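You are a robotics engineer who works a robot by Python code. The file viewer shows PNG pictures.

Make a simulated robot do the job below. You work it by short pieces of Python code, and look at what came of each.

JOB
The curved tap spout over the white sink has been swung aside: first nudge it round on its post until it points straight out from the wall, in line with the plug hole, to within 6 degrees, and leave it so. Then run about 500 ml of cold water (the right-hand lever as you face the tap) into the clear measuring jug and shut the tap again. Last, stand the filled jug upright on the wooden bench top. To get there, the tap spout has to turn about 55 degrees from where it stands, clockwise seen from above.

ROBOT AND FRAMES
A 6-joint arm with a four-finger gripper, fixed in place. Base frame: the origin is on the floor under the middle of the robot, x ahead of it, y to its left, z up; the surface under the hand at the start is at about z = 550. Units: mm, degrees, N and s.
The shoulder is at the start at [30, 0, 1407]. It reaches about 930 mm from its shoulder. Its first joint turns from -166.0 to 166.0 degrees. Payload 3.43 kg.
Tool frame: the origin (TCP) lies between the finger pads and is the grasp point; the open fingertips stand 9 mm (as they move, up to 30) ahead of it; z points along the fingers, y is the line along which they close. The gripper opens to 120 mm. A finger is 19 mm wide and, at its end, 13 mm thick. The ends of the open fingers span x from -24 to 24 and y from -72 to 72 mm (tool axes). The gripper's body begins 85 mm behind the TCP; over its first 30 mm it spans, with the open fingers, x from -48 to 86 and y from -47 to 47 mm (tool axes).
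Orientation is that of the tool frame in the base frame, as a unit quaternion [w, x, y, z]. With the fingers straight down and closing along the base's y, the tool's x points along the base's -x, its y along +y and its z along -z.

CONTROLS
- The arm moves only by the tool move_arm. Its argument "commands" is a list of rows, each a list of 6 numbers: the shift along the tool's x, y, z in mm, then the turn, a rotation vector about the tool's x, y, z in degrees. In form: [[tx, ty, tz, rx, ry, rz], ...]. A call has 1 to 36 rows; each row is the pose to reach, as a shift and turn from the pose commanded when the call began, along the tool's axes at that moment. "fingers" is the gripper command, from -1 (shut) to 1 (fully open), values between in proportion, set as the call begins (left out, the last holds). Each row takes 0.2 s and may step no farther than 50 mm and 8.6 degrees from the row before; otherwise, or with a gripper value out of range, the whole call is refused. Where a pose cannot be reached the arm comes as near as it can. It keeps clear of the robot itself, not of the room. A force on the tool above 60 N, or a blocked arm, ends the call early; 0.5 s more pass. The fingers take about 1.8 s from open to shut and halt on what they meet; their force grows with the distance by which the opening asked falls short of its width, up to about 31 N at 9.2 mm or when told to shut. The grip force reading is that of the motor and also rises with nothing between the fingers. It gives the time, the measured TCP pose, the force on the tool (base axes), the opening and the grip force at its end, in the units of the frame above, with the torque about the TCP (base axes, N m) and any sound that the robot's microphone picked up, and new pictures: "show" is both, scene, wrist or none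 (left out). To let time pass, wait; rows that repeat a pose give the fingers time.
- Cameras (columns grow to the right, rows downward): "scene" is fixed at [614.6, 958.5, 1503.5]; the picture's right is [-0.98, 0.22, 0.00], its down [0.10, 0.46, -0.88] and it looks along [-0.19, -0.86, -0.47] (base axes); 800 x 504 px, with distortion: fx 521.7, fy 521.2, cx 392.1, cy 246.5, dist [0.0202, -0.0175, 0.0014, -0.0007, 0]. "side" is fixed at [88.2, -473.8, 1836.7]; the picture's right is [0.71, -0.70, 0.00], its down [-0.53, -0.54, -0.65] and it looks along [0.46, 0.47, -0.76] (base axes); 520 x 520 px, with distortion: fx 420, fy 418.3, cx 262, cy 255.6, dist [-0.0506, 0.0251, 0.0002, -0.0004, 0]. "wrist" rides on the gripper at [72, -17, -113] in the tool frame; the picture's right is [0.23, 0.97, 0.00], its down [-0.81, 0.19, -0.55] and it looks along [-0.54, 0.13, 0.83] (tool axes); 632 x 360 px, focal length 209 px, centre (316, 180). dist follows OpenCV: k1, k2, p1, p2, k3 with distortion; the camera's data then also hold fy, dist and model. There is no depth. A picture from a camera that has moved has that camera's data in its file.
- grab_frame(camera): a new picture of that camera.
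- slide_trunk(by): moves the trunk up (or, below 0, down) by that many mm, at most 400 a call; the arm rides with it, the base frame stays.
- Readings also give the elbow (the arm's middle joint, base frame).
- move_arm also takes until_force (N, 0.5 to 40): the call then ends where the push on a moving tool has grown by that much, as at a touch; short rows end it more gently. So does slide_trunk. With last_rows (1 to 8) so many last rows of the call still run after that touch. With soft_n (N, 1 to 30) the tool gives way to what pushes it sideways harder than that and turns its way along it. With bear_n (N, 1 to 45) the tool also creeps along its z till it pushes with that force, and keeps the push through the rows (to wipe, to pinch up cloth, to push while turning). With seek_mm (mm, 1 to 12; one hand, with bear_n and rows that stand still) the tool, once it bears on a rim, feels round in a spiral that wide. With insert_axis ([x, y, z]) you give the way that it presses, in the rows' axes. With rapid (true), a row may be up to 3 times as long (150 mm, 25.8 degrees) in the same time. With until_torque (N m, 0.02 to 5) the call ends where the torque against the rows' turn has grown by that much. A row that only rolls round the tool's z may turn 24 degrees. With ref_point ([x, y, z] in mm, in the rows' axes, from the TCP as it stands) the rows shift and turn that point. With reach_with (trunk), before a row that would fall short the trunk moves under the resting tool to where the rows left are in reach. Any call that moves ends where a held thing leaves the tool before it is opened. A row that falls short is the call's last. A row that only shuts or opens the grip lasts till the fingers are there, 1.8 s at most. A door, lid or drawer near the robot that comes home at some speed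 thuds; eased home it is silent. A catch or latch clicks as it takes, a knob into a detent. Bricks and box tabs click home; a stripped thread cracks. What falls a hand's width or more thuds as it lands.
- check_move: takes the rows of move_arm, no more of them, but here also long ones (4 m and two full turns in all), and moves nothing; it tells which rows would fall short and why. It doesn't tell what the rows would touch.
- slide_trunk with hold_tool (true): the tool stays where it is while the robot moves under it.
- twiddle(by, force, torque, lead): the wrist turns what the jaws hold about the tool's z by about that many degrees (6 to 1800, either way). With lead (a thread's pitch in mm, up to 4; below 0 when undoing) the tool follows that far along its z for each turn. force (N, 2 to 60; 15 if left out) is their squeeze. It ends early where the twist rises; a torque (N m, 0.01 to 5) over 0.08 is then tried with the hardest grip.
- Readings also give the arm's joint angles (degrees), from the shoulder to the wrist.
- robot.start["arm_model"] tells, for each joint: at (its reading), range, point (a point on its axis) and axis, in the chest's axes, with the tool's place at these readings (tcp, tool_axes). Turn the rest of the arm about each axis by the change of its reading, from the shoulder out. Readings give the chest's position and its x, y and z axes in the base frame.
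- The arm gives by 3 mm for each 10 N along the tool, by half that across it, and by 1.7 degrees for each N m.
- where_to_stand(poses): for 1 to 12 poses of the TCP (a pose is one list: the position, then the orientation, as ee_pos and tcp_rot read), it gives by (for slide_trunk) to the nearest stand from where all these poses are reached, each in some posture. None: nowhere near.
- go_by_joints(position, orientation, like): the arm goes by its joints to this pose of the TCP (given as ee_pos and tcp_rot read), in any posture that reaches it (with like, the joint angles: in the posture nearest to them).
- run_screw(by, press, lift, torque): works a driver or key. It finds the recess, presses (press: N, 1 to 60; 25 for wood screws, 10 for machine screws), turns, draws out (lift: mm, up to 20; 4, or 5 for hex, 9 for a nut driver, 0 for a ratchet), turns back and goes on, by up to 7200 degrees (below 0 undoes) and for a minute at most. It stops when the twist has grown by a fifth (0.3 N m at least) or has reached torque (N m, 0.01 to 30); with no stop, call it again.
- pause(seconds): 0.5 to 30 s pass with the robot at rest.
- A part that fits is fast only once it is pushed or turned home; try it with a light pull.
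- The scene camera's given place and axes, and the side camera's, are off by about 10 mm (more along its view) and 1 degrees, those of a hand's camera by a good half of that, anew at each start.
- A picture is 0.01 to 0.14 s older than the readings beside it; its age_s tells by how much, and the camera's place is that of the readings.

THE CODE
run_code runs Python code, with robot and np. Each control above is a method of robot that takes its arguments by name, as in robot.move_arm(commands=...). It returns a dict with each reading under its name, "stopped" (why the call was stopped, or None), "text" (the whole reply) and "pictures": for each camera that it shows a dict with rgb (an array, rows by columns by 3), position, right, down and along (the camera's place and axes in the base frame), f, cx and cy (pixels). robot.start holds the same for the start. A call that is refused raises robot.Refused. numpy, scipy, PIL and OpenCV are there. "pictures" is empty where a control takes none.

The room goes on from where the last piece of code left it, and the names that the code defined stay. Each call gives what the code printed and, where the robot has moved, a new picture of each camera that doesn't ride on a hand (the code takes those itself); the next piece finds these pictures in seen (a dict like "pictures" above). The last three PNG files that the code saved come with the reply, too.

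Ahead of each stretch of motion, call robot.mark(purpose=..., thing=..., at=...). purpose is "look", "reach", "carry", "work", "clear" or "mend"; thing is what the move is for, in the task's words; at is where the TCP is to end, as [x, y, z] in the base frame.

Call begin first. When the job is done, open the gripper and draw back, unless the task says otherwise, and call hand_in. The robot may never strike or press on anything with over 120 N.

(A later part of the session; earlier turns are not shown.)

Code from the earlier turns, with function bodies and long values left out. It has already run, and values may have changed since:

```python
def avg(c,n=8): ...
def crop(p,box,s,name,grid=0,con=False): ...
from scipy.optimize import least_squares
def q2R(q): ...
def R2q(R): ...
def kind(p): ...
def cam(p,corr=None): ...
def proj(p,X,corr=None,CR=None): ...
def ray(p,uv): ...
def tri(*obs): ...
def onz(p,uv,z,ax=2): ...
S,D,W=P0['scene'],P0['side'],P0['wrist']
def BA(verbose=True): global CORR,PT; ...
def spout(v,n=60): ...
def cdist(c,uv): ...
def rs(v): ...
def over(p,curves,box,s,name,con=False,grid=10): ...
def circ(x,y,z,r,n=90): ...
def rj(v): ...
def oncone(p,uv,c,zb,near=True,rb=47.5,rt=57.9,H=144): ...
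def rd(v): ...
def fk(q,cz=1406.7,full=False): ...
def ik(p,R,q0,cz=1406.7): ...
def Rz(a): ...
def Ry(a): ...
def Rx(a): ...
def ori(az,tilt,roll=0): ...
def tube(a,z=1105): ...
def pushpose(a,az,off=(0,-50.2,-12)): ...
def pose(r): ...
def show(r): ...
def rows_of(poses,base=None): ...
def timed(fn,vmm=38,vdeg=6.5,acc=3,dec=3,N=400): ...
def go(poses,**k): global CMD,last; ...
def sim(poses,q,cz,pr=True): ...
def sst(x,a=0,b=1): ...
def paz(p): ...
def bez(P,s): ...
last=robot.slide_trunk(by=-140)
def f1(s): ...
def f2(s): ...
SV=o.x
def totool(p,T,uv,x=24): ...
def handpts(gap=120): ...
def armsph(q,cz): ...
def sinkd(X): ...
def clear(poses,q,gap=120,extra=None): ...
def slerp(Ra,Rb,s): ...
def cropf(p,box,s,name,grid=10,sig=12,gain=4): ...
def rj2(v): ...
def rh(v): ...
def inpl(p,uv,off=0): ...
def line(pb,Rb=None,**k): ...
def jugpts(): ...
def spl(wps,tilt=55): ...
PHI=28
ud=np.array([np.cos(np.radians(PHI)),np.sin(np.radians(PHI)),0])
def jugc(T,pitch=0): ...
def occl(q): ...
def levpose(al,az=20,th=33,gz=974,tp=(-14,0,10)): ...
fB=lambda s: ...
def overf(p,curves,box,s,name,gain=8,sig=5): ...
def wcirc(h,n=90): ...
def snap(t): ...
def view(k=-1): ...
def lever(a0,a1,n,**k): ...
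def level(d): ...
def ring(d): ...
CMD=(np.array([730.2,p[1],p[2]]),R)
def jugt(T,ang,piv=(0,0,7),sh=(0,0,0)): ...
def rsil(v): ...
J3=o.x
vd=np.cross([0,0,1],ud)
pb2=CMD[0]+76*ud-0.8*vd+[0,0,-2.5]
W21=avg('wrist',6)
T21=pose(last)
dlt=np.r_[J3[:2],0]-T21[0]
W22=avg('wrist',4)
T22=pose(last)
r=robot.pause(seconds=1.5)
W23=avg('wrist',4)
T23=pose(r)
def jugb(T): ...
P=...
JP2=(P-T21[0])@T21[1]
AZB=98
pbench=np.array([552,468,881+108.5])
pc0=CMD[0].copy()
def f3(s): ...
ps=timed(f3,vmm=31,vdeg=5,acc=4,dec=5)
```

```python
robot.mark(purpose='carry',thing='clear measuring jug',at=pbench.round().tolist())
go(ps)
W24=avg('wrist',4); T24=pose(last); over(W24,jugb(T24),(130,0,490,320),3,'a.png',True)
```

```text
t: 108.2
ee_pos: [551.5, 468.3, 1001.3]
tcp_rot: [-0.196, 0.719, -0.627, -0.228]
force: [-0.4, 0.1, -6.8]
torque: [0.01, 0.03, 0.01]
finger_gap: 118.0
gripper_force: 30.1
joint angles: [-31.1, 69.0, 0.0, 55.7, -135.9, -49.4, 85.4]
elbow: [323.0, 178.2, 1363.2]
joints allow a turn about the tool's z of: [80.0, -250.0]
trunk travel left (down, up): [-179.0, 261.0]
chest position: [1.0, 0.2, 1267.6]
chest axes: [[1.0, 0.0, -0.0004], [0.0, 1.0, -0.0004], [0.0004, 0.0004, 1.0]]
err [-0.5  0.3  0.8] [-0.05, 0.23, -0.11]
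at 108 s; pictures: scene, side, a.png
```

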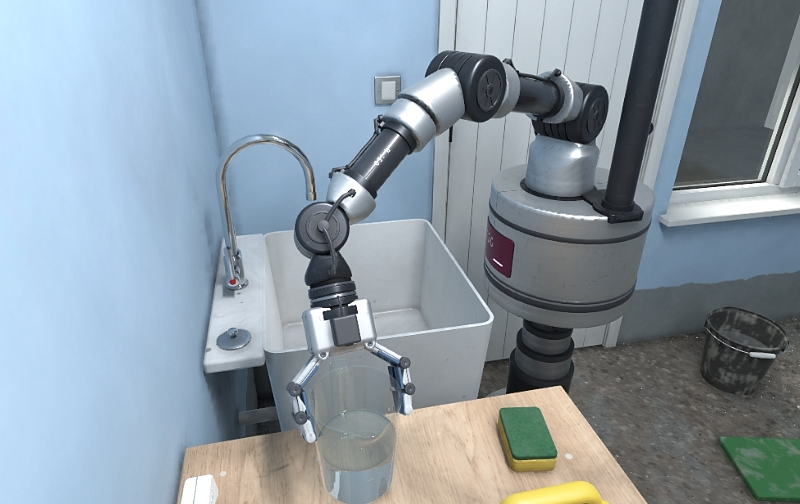

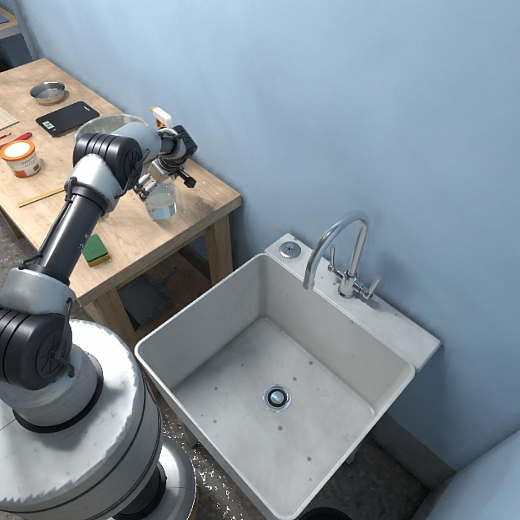

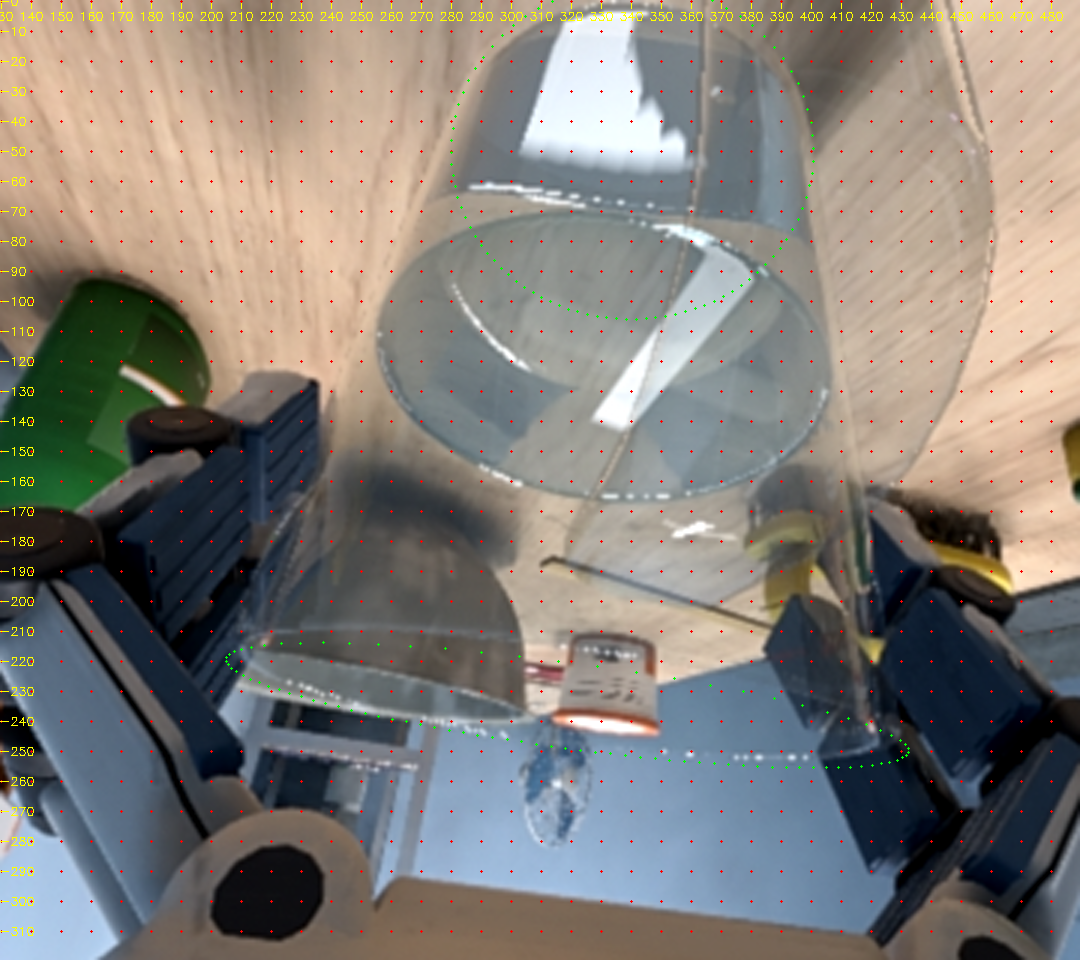

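```python
p,R=CMD
go([(p-[0,0,d],R) for d in (3.5,7,9.5,11.5,13,14.5,16)],until_force=6)
```

```text
t: 110.0
ee_pos: [551.9, 467.6, 989.5]
tcp_rot: [-0.195, 0.719, -0.627, -0.227]
force: [-0.4, 0.2, -4.6]
torque: [-0.09, -0.02, 0.01]
finger_gap: 118.0
gripper_force: 30.1
joint angles: [-31.1, 70.1, 0.0, 55.2, -135.7, -49.0, 85.0]
elbow: [321.3, 180.4, 1350.9]
joints allow a turn about the tool's z of: [80.0, -250.0]
trunk travel left (down, up): [-179.0, 261.0]
chest position: [0.9, 0.1, 1267.5]
chest axes: [[1.0, 0.0, -0.0003], [0.0, 1.0, -0.0003], [0.0003, 0.0003, 1.0]]
stopped in row 6: the force on the tool changed by as much as was asked; the commanded pose now lies on the row's line, as far along as the tool got
err [-0.1 -0.4  5. ] [-0.2, 0.22, -0.1]
at 110 s; pictures: scene, side
```

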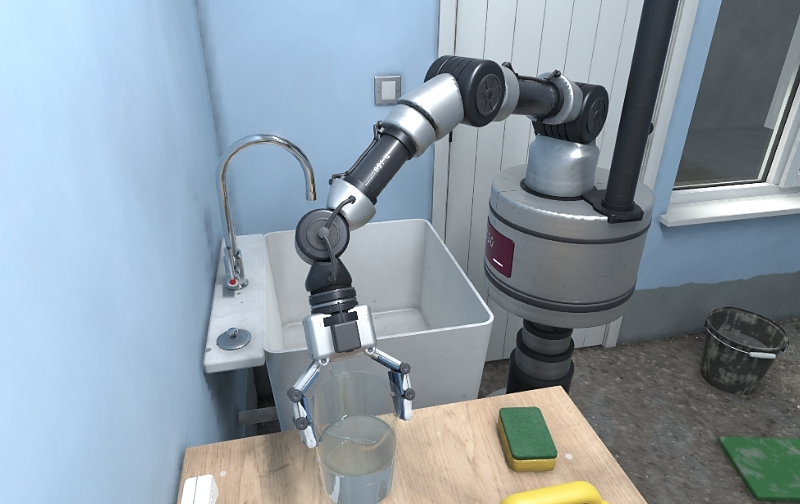

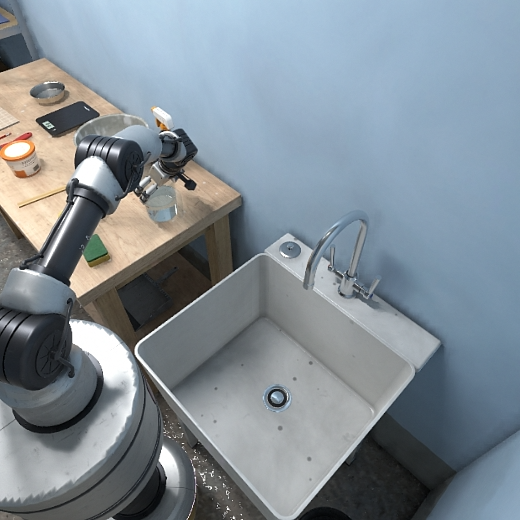

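```python
CMD=(np.array([p[0],p[1],989.2]),R)
ub=np.array([np.cos(np.radians(AZB)),np.sin(np.radians(AZB)),0]); pend=CMD[0]-135*ub+[0,0,115]
robot.mark(purpose='clear',thing='clear measuring jug',at=pend.round().tolist())
go([(CMD[0]-[0,0,.8],R)]*3,fingers=1)
W25=avg('wrist',4); T25=pose(last); over(W25,jugb(T25),(130,0,490,320),3,'a.png',True)
crop(avg('scene',2),(270,320,440,504),5,'b.png',10)
```

```text
t: 110.7
ee_pos: [552.2, 467.3, 989.5]
tcp_rot: [-0.195, 0.719, -0.627, -0.227]
force: [-0.2, 0.9, -0.2]
mean force: [-0.19, -0.15, -0.28]
torque: [0.04, 0.01, 0.01]
finger_gap: 120.0
gripper_force: 0.0
joint angles: [-31.1, 70.3, 0.0, 54.9, -135.8, -49.1, 85.1]
elbow: [327.3, 174.9, 1352.9]
joints allow a turn about the tool's z of: [80.0, -250.0]
trunk travel left (down, up): [-179.0, 261.0]
chest position: [0.5, -0.3, 1267.6]
chest axes: [[1.0, 0.0, 0.0], [0.0, 1.0, 0.0], [0.0, 0.0, 1.0]]
err [ 0.2 -0.7  1.1] [-0.2, 0.22, -0.1]
at 111 s; pictures: scene, side, a.png, b.png
```

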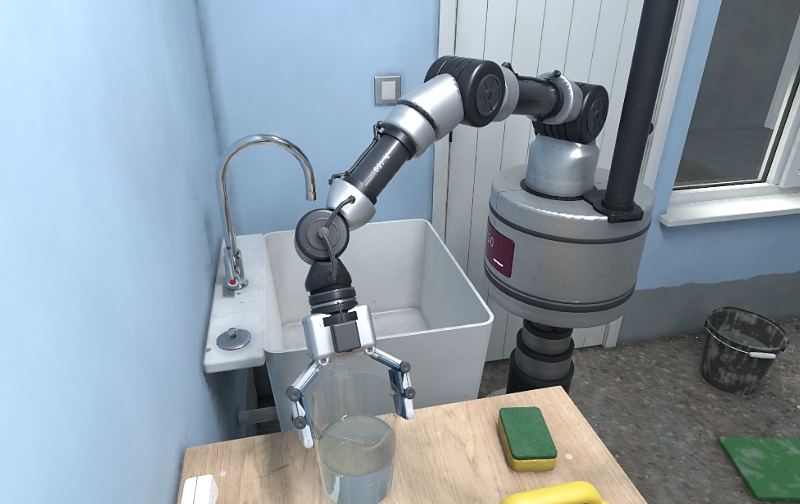

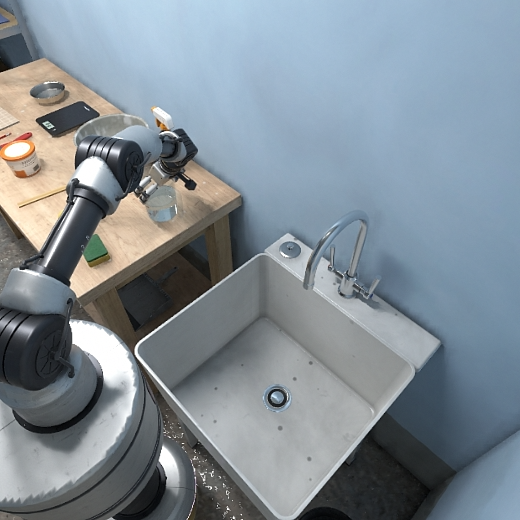

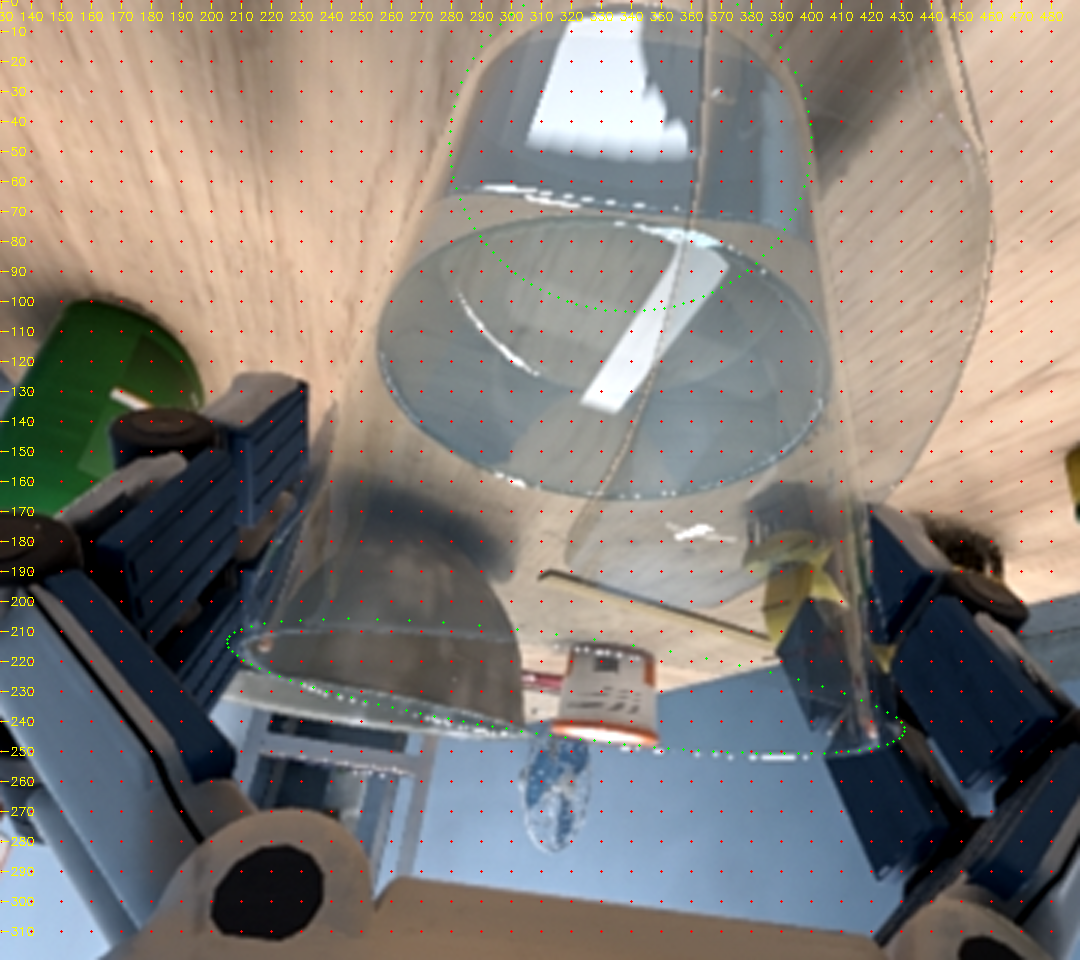

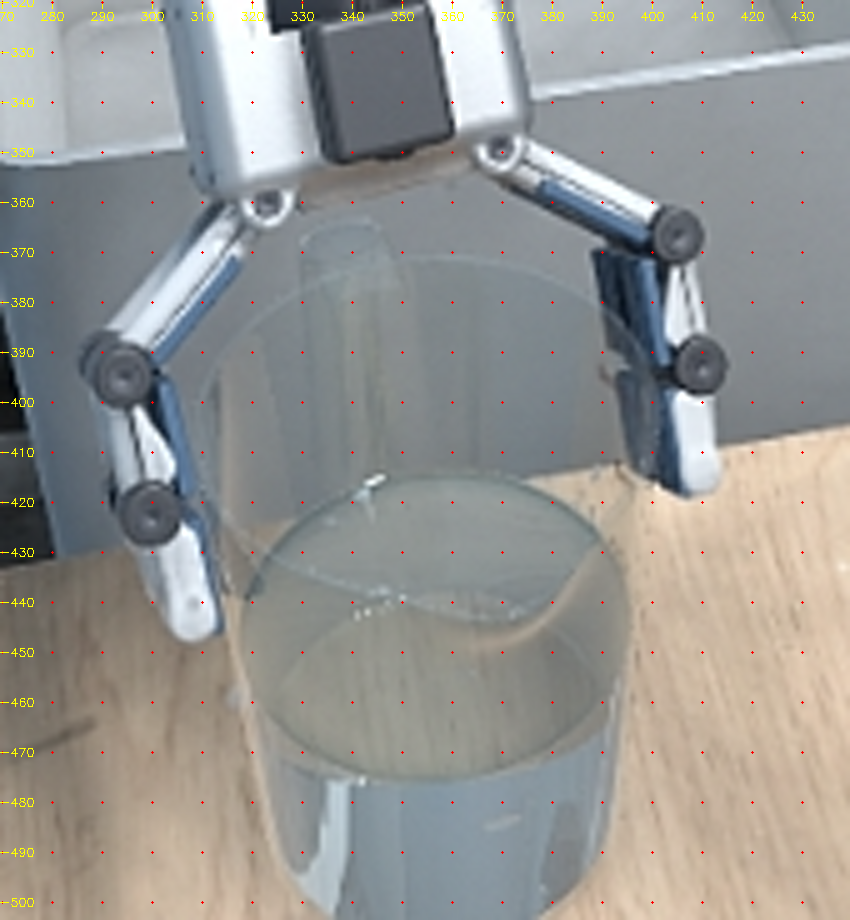

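```python
p0_,R=CMD
ps=timed(lambda s:(bez([p0_,p0_-65*ub+[0,0,15],pend],s),R),vmm=28,acc=5,dec=2)
clear(ps[-1:],last['joint angles'])
go(ps)
W26=avg('wrist',6); DF=avg('side',4); SF=avg('scene',4)
o=least_squares(rs,SV); SV=o.x
tipnow=tri((SF,(311.3,200)),(DF,(308.3,287))); print(tipnow,SV,'angle',np.degrees(np.arctan2(SV[1]-tipnow[0][1],SV[0]-tipnow[0][0])))
SV2=SV.copy(); SV2[2]=0
over(DF,[spout(SV2,20)],(280,195,410,325),8,'a.png'); crop(W26,(0,0,632,360),2,'b.png'); crop(SF,(190,120,420,504),3,'c.png')
```

```text
[ 570.8  334.3 1104.2] [ -19.1   51.7    0.    72.  -137.8  -56.9   77.1] 0.0 spout h/a 312 292 room h/a 138 148
t: 113.2
ee_pos: [571.2, 333.5, 1104.1]
tcp_rot: [-0.195, 0.719, -0.627, -0.227]
force: [-0.5, -0.2, -0.6]
torque: [-0.01, 0.01, -0.01]
finger_gap: 120.0
gripper_force: 0.1
joint angles: [-19.0, 51.7, 0.0, 71.7, -138.1, -57.2, 77.6]
elbow: [313.4, 100.4, 1457.8]
joints allow a turn about the tool's z of: [90.0, -250.0]
trunk travel left (down, up): [-179.0, 261.0]
chest position: [0.5, -0.2, 1267.6]
chest axes: [[1.0, 0.0, 0.0], [0.0, 1.0, -0.0001], [0.0, 0.0001, 1.0]]
err [ 0.4 -0.8 -0.1] [-0.2, 0.22, -0.1]
(array([ 554.7, -148. , 1059.1]), [0.23, 0.23]) [ 741.9 -149.9   55.4   94.4 1114.9 1062.7] angle -0.5522457503188721
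at 113 s; pictures: scene, side, a.png, b.png, c.png
```

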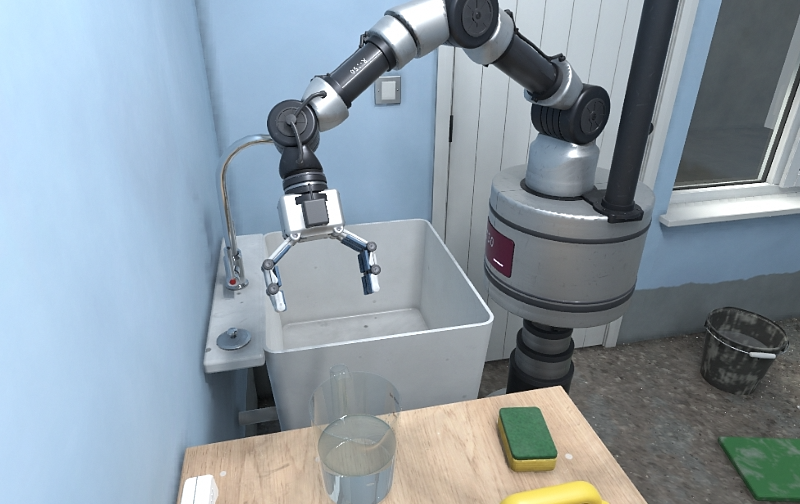

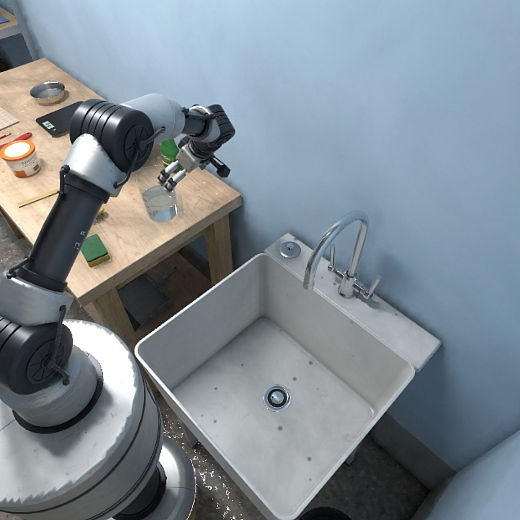

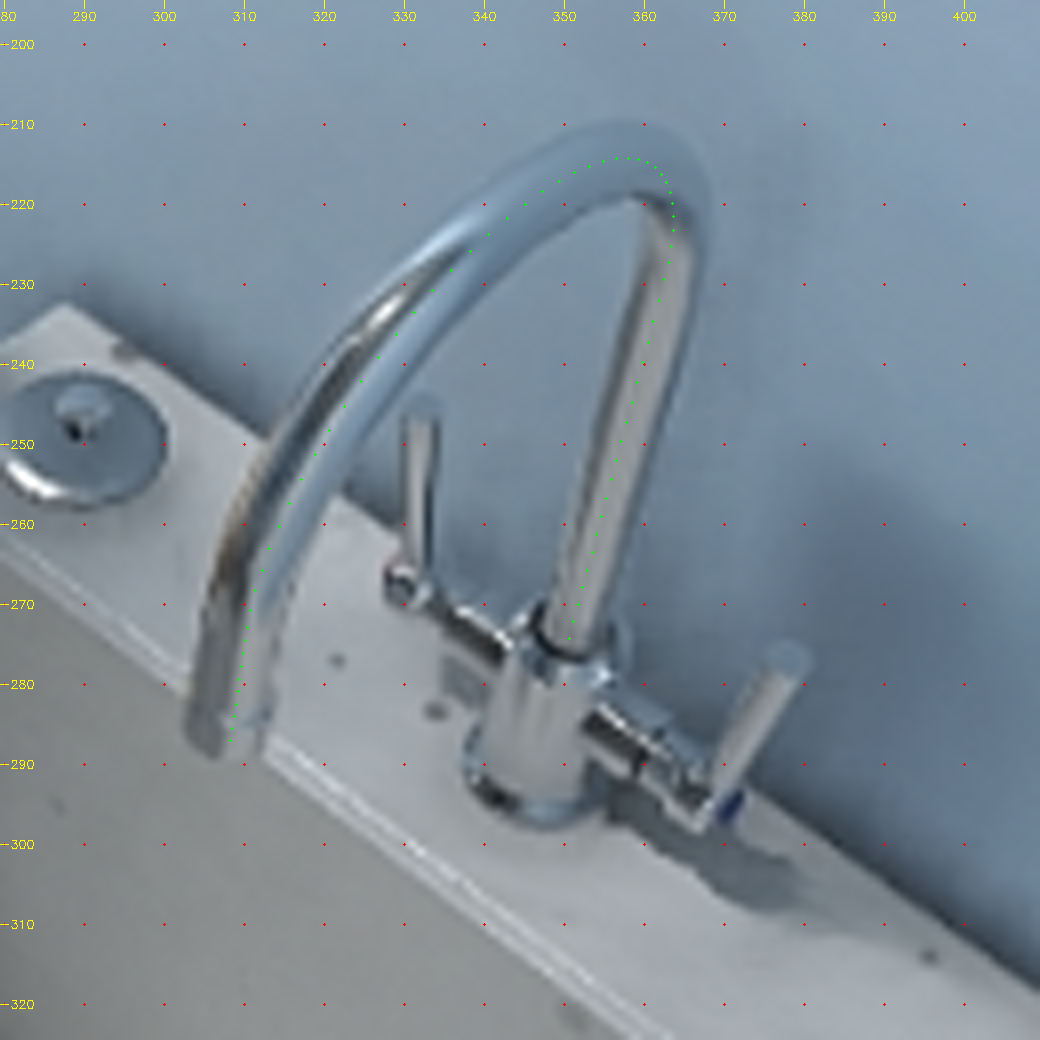

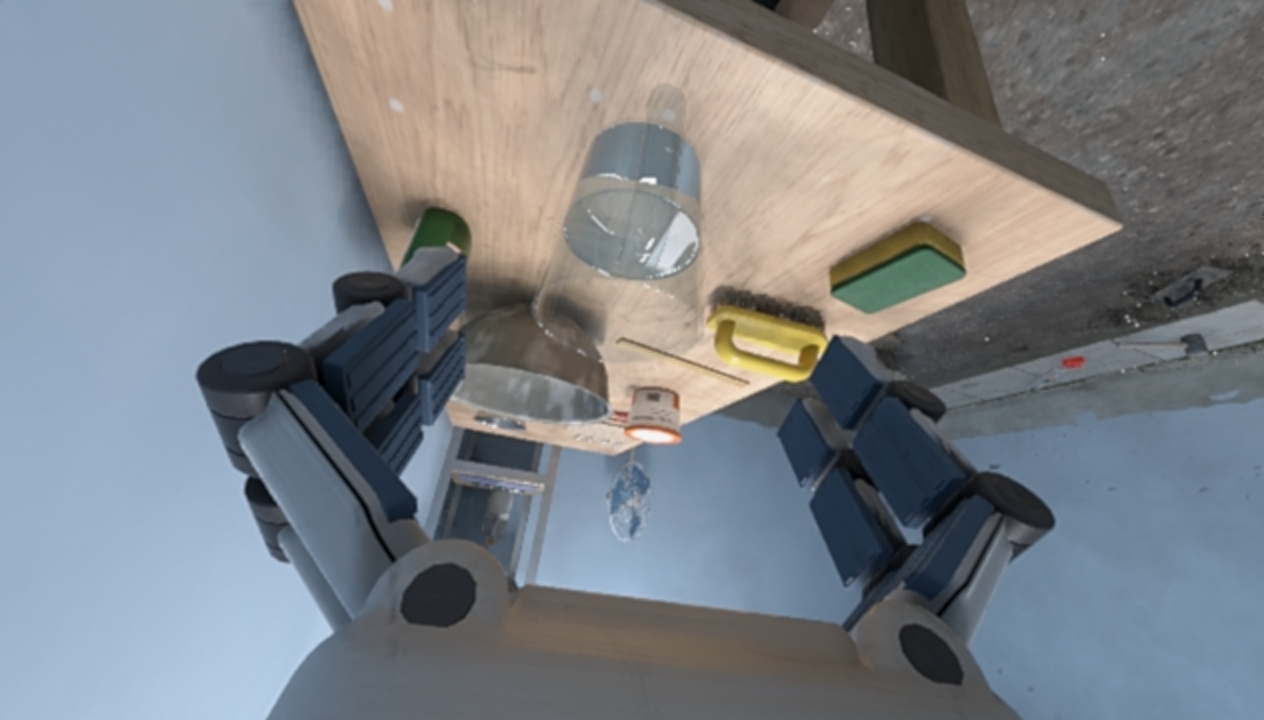

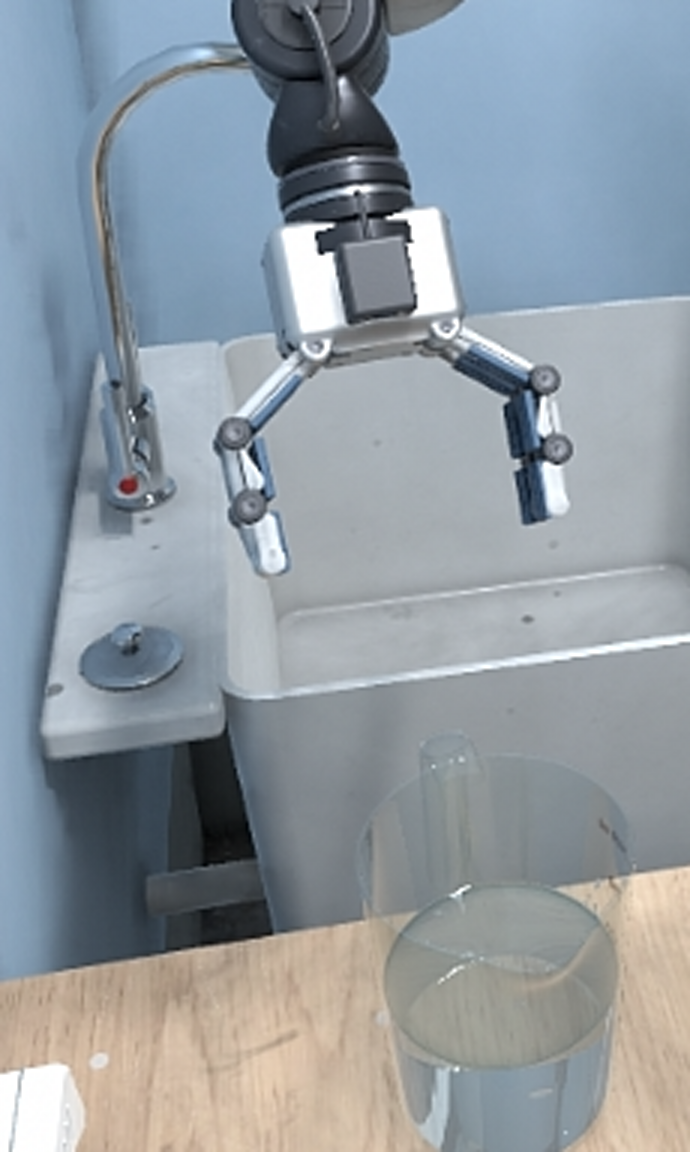

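Request:
hand_in()

```text
Handed in.
```

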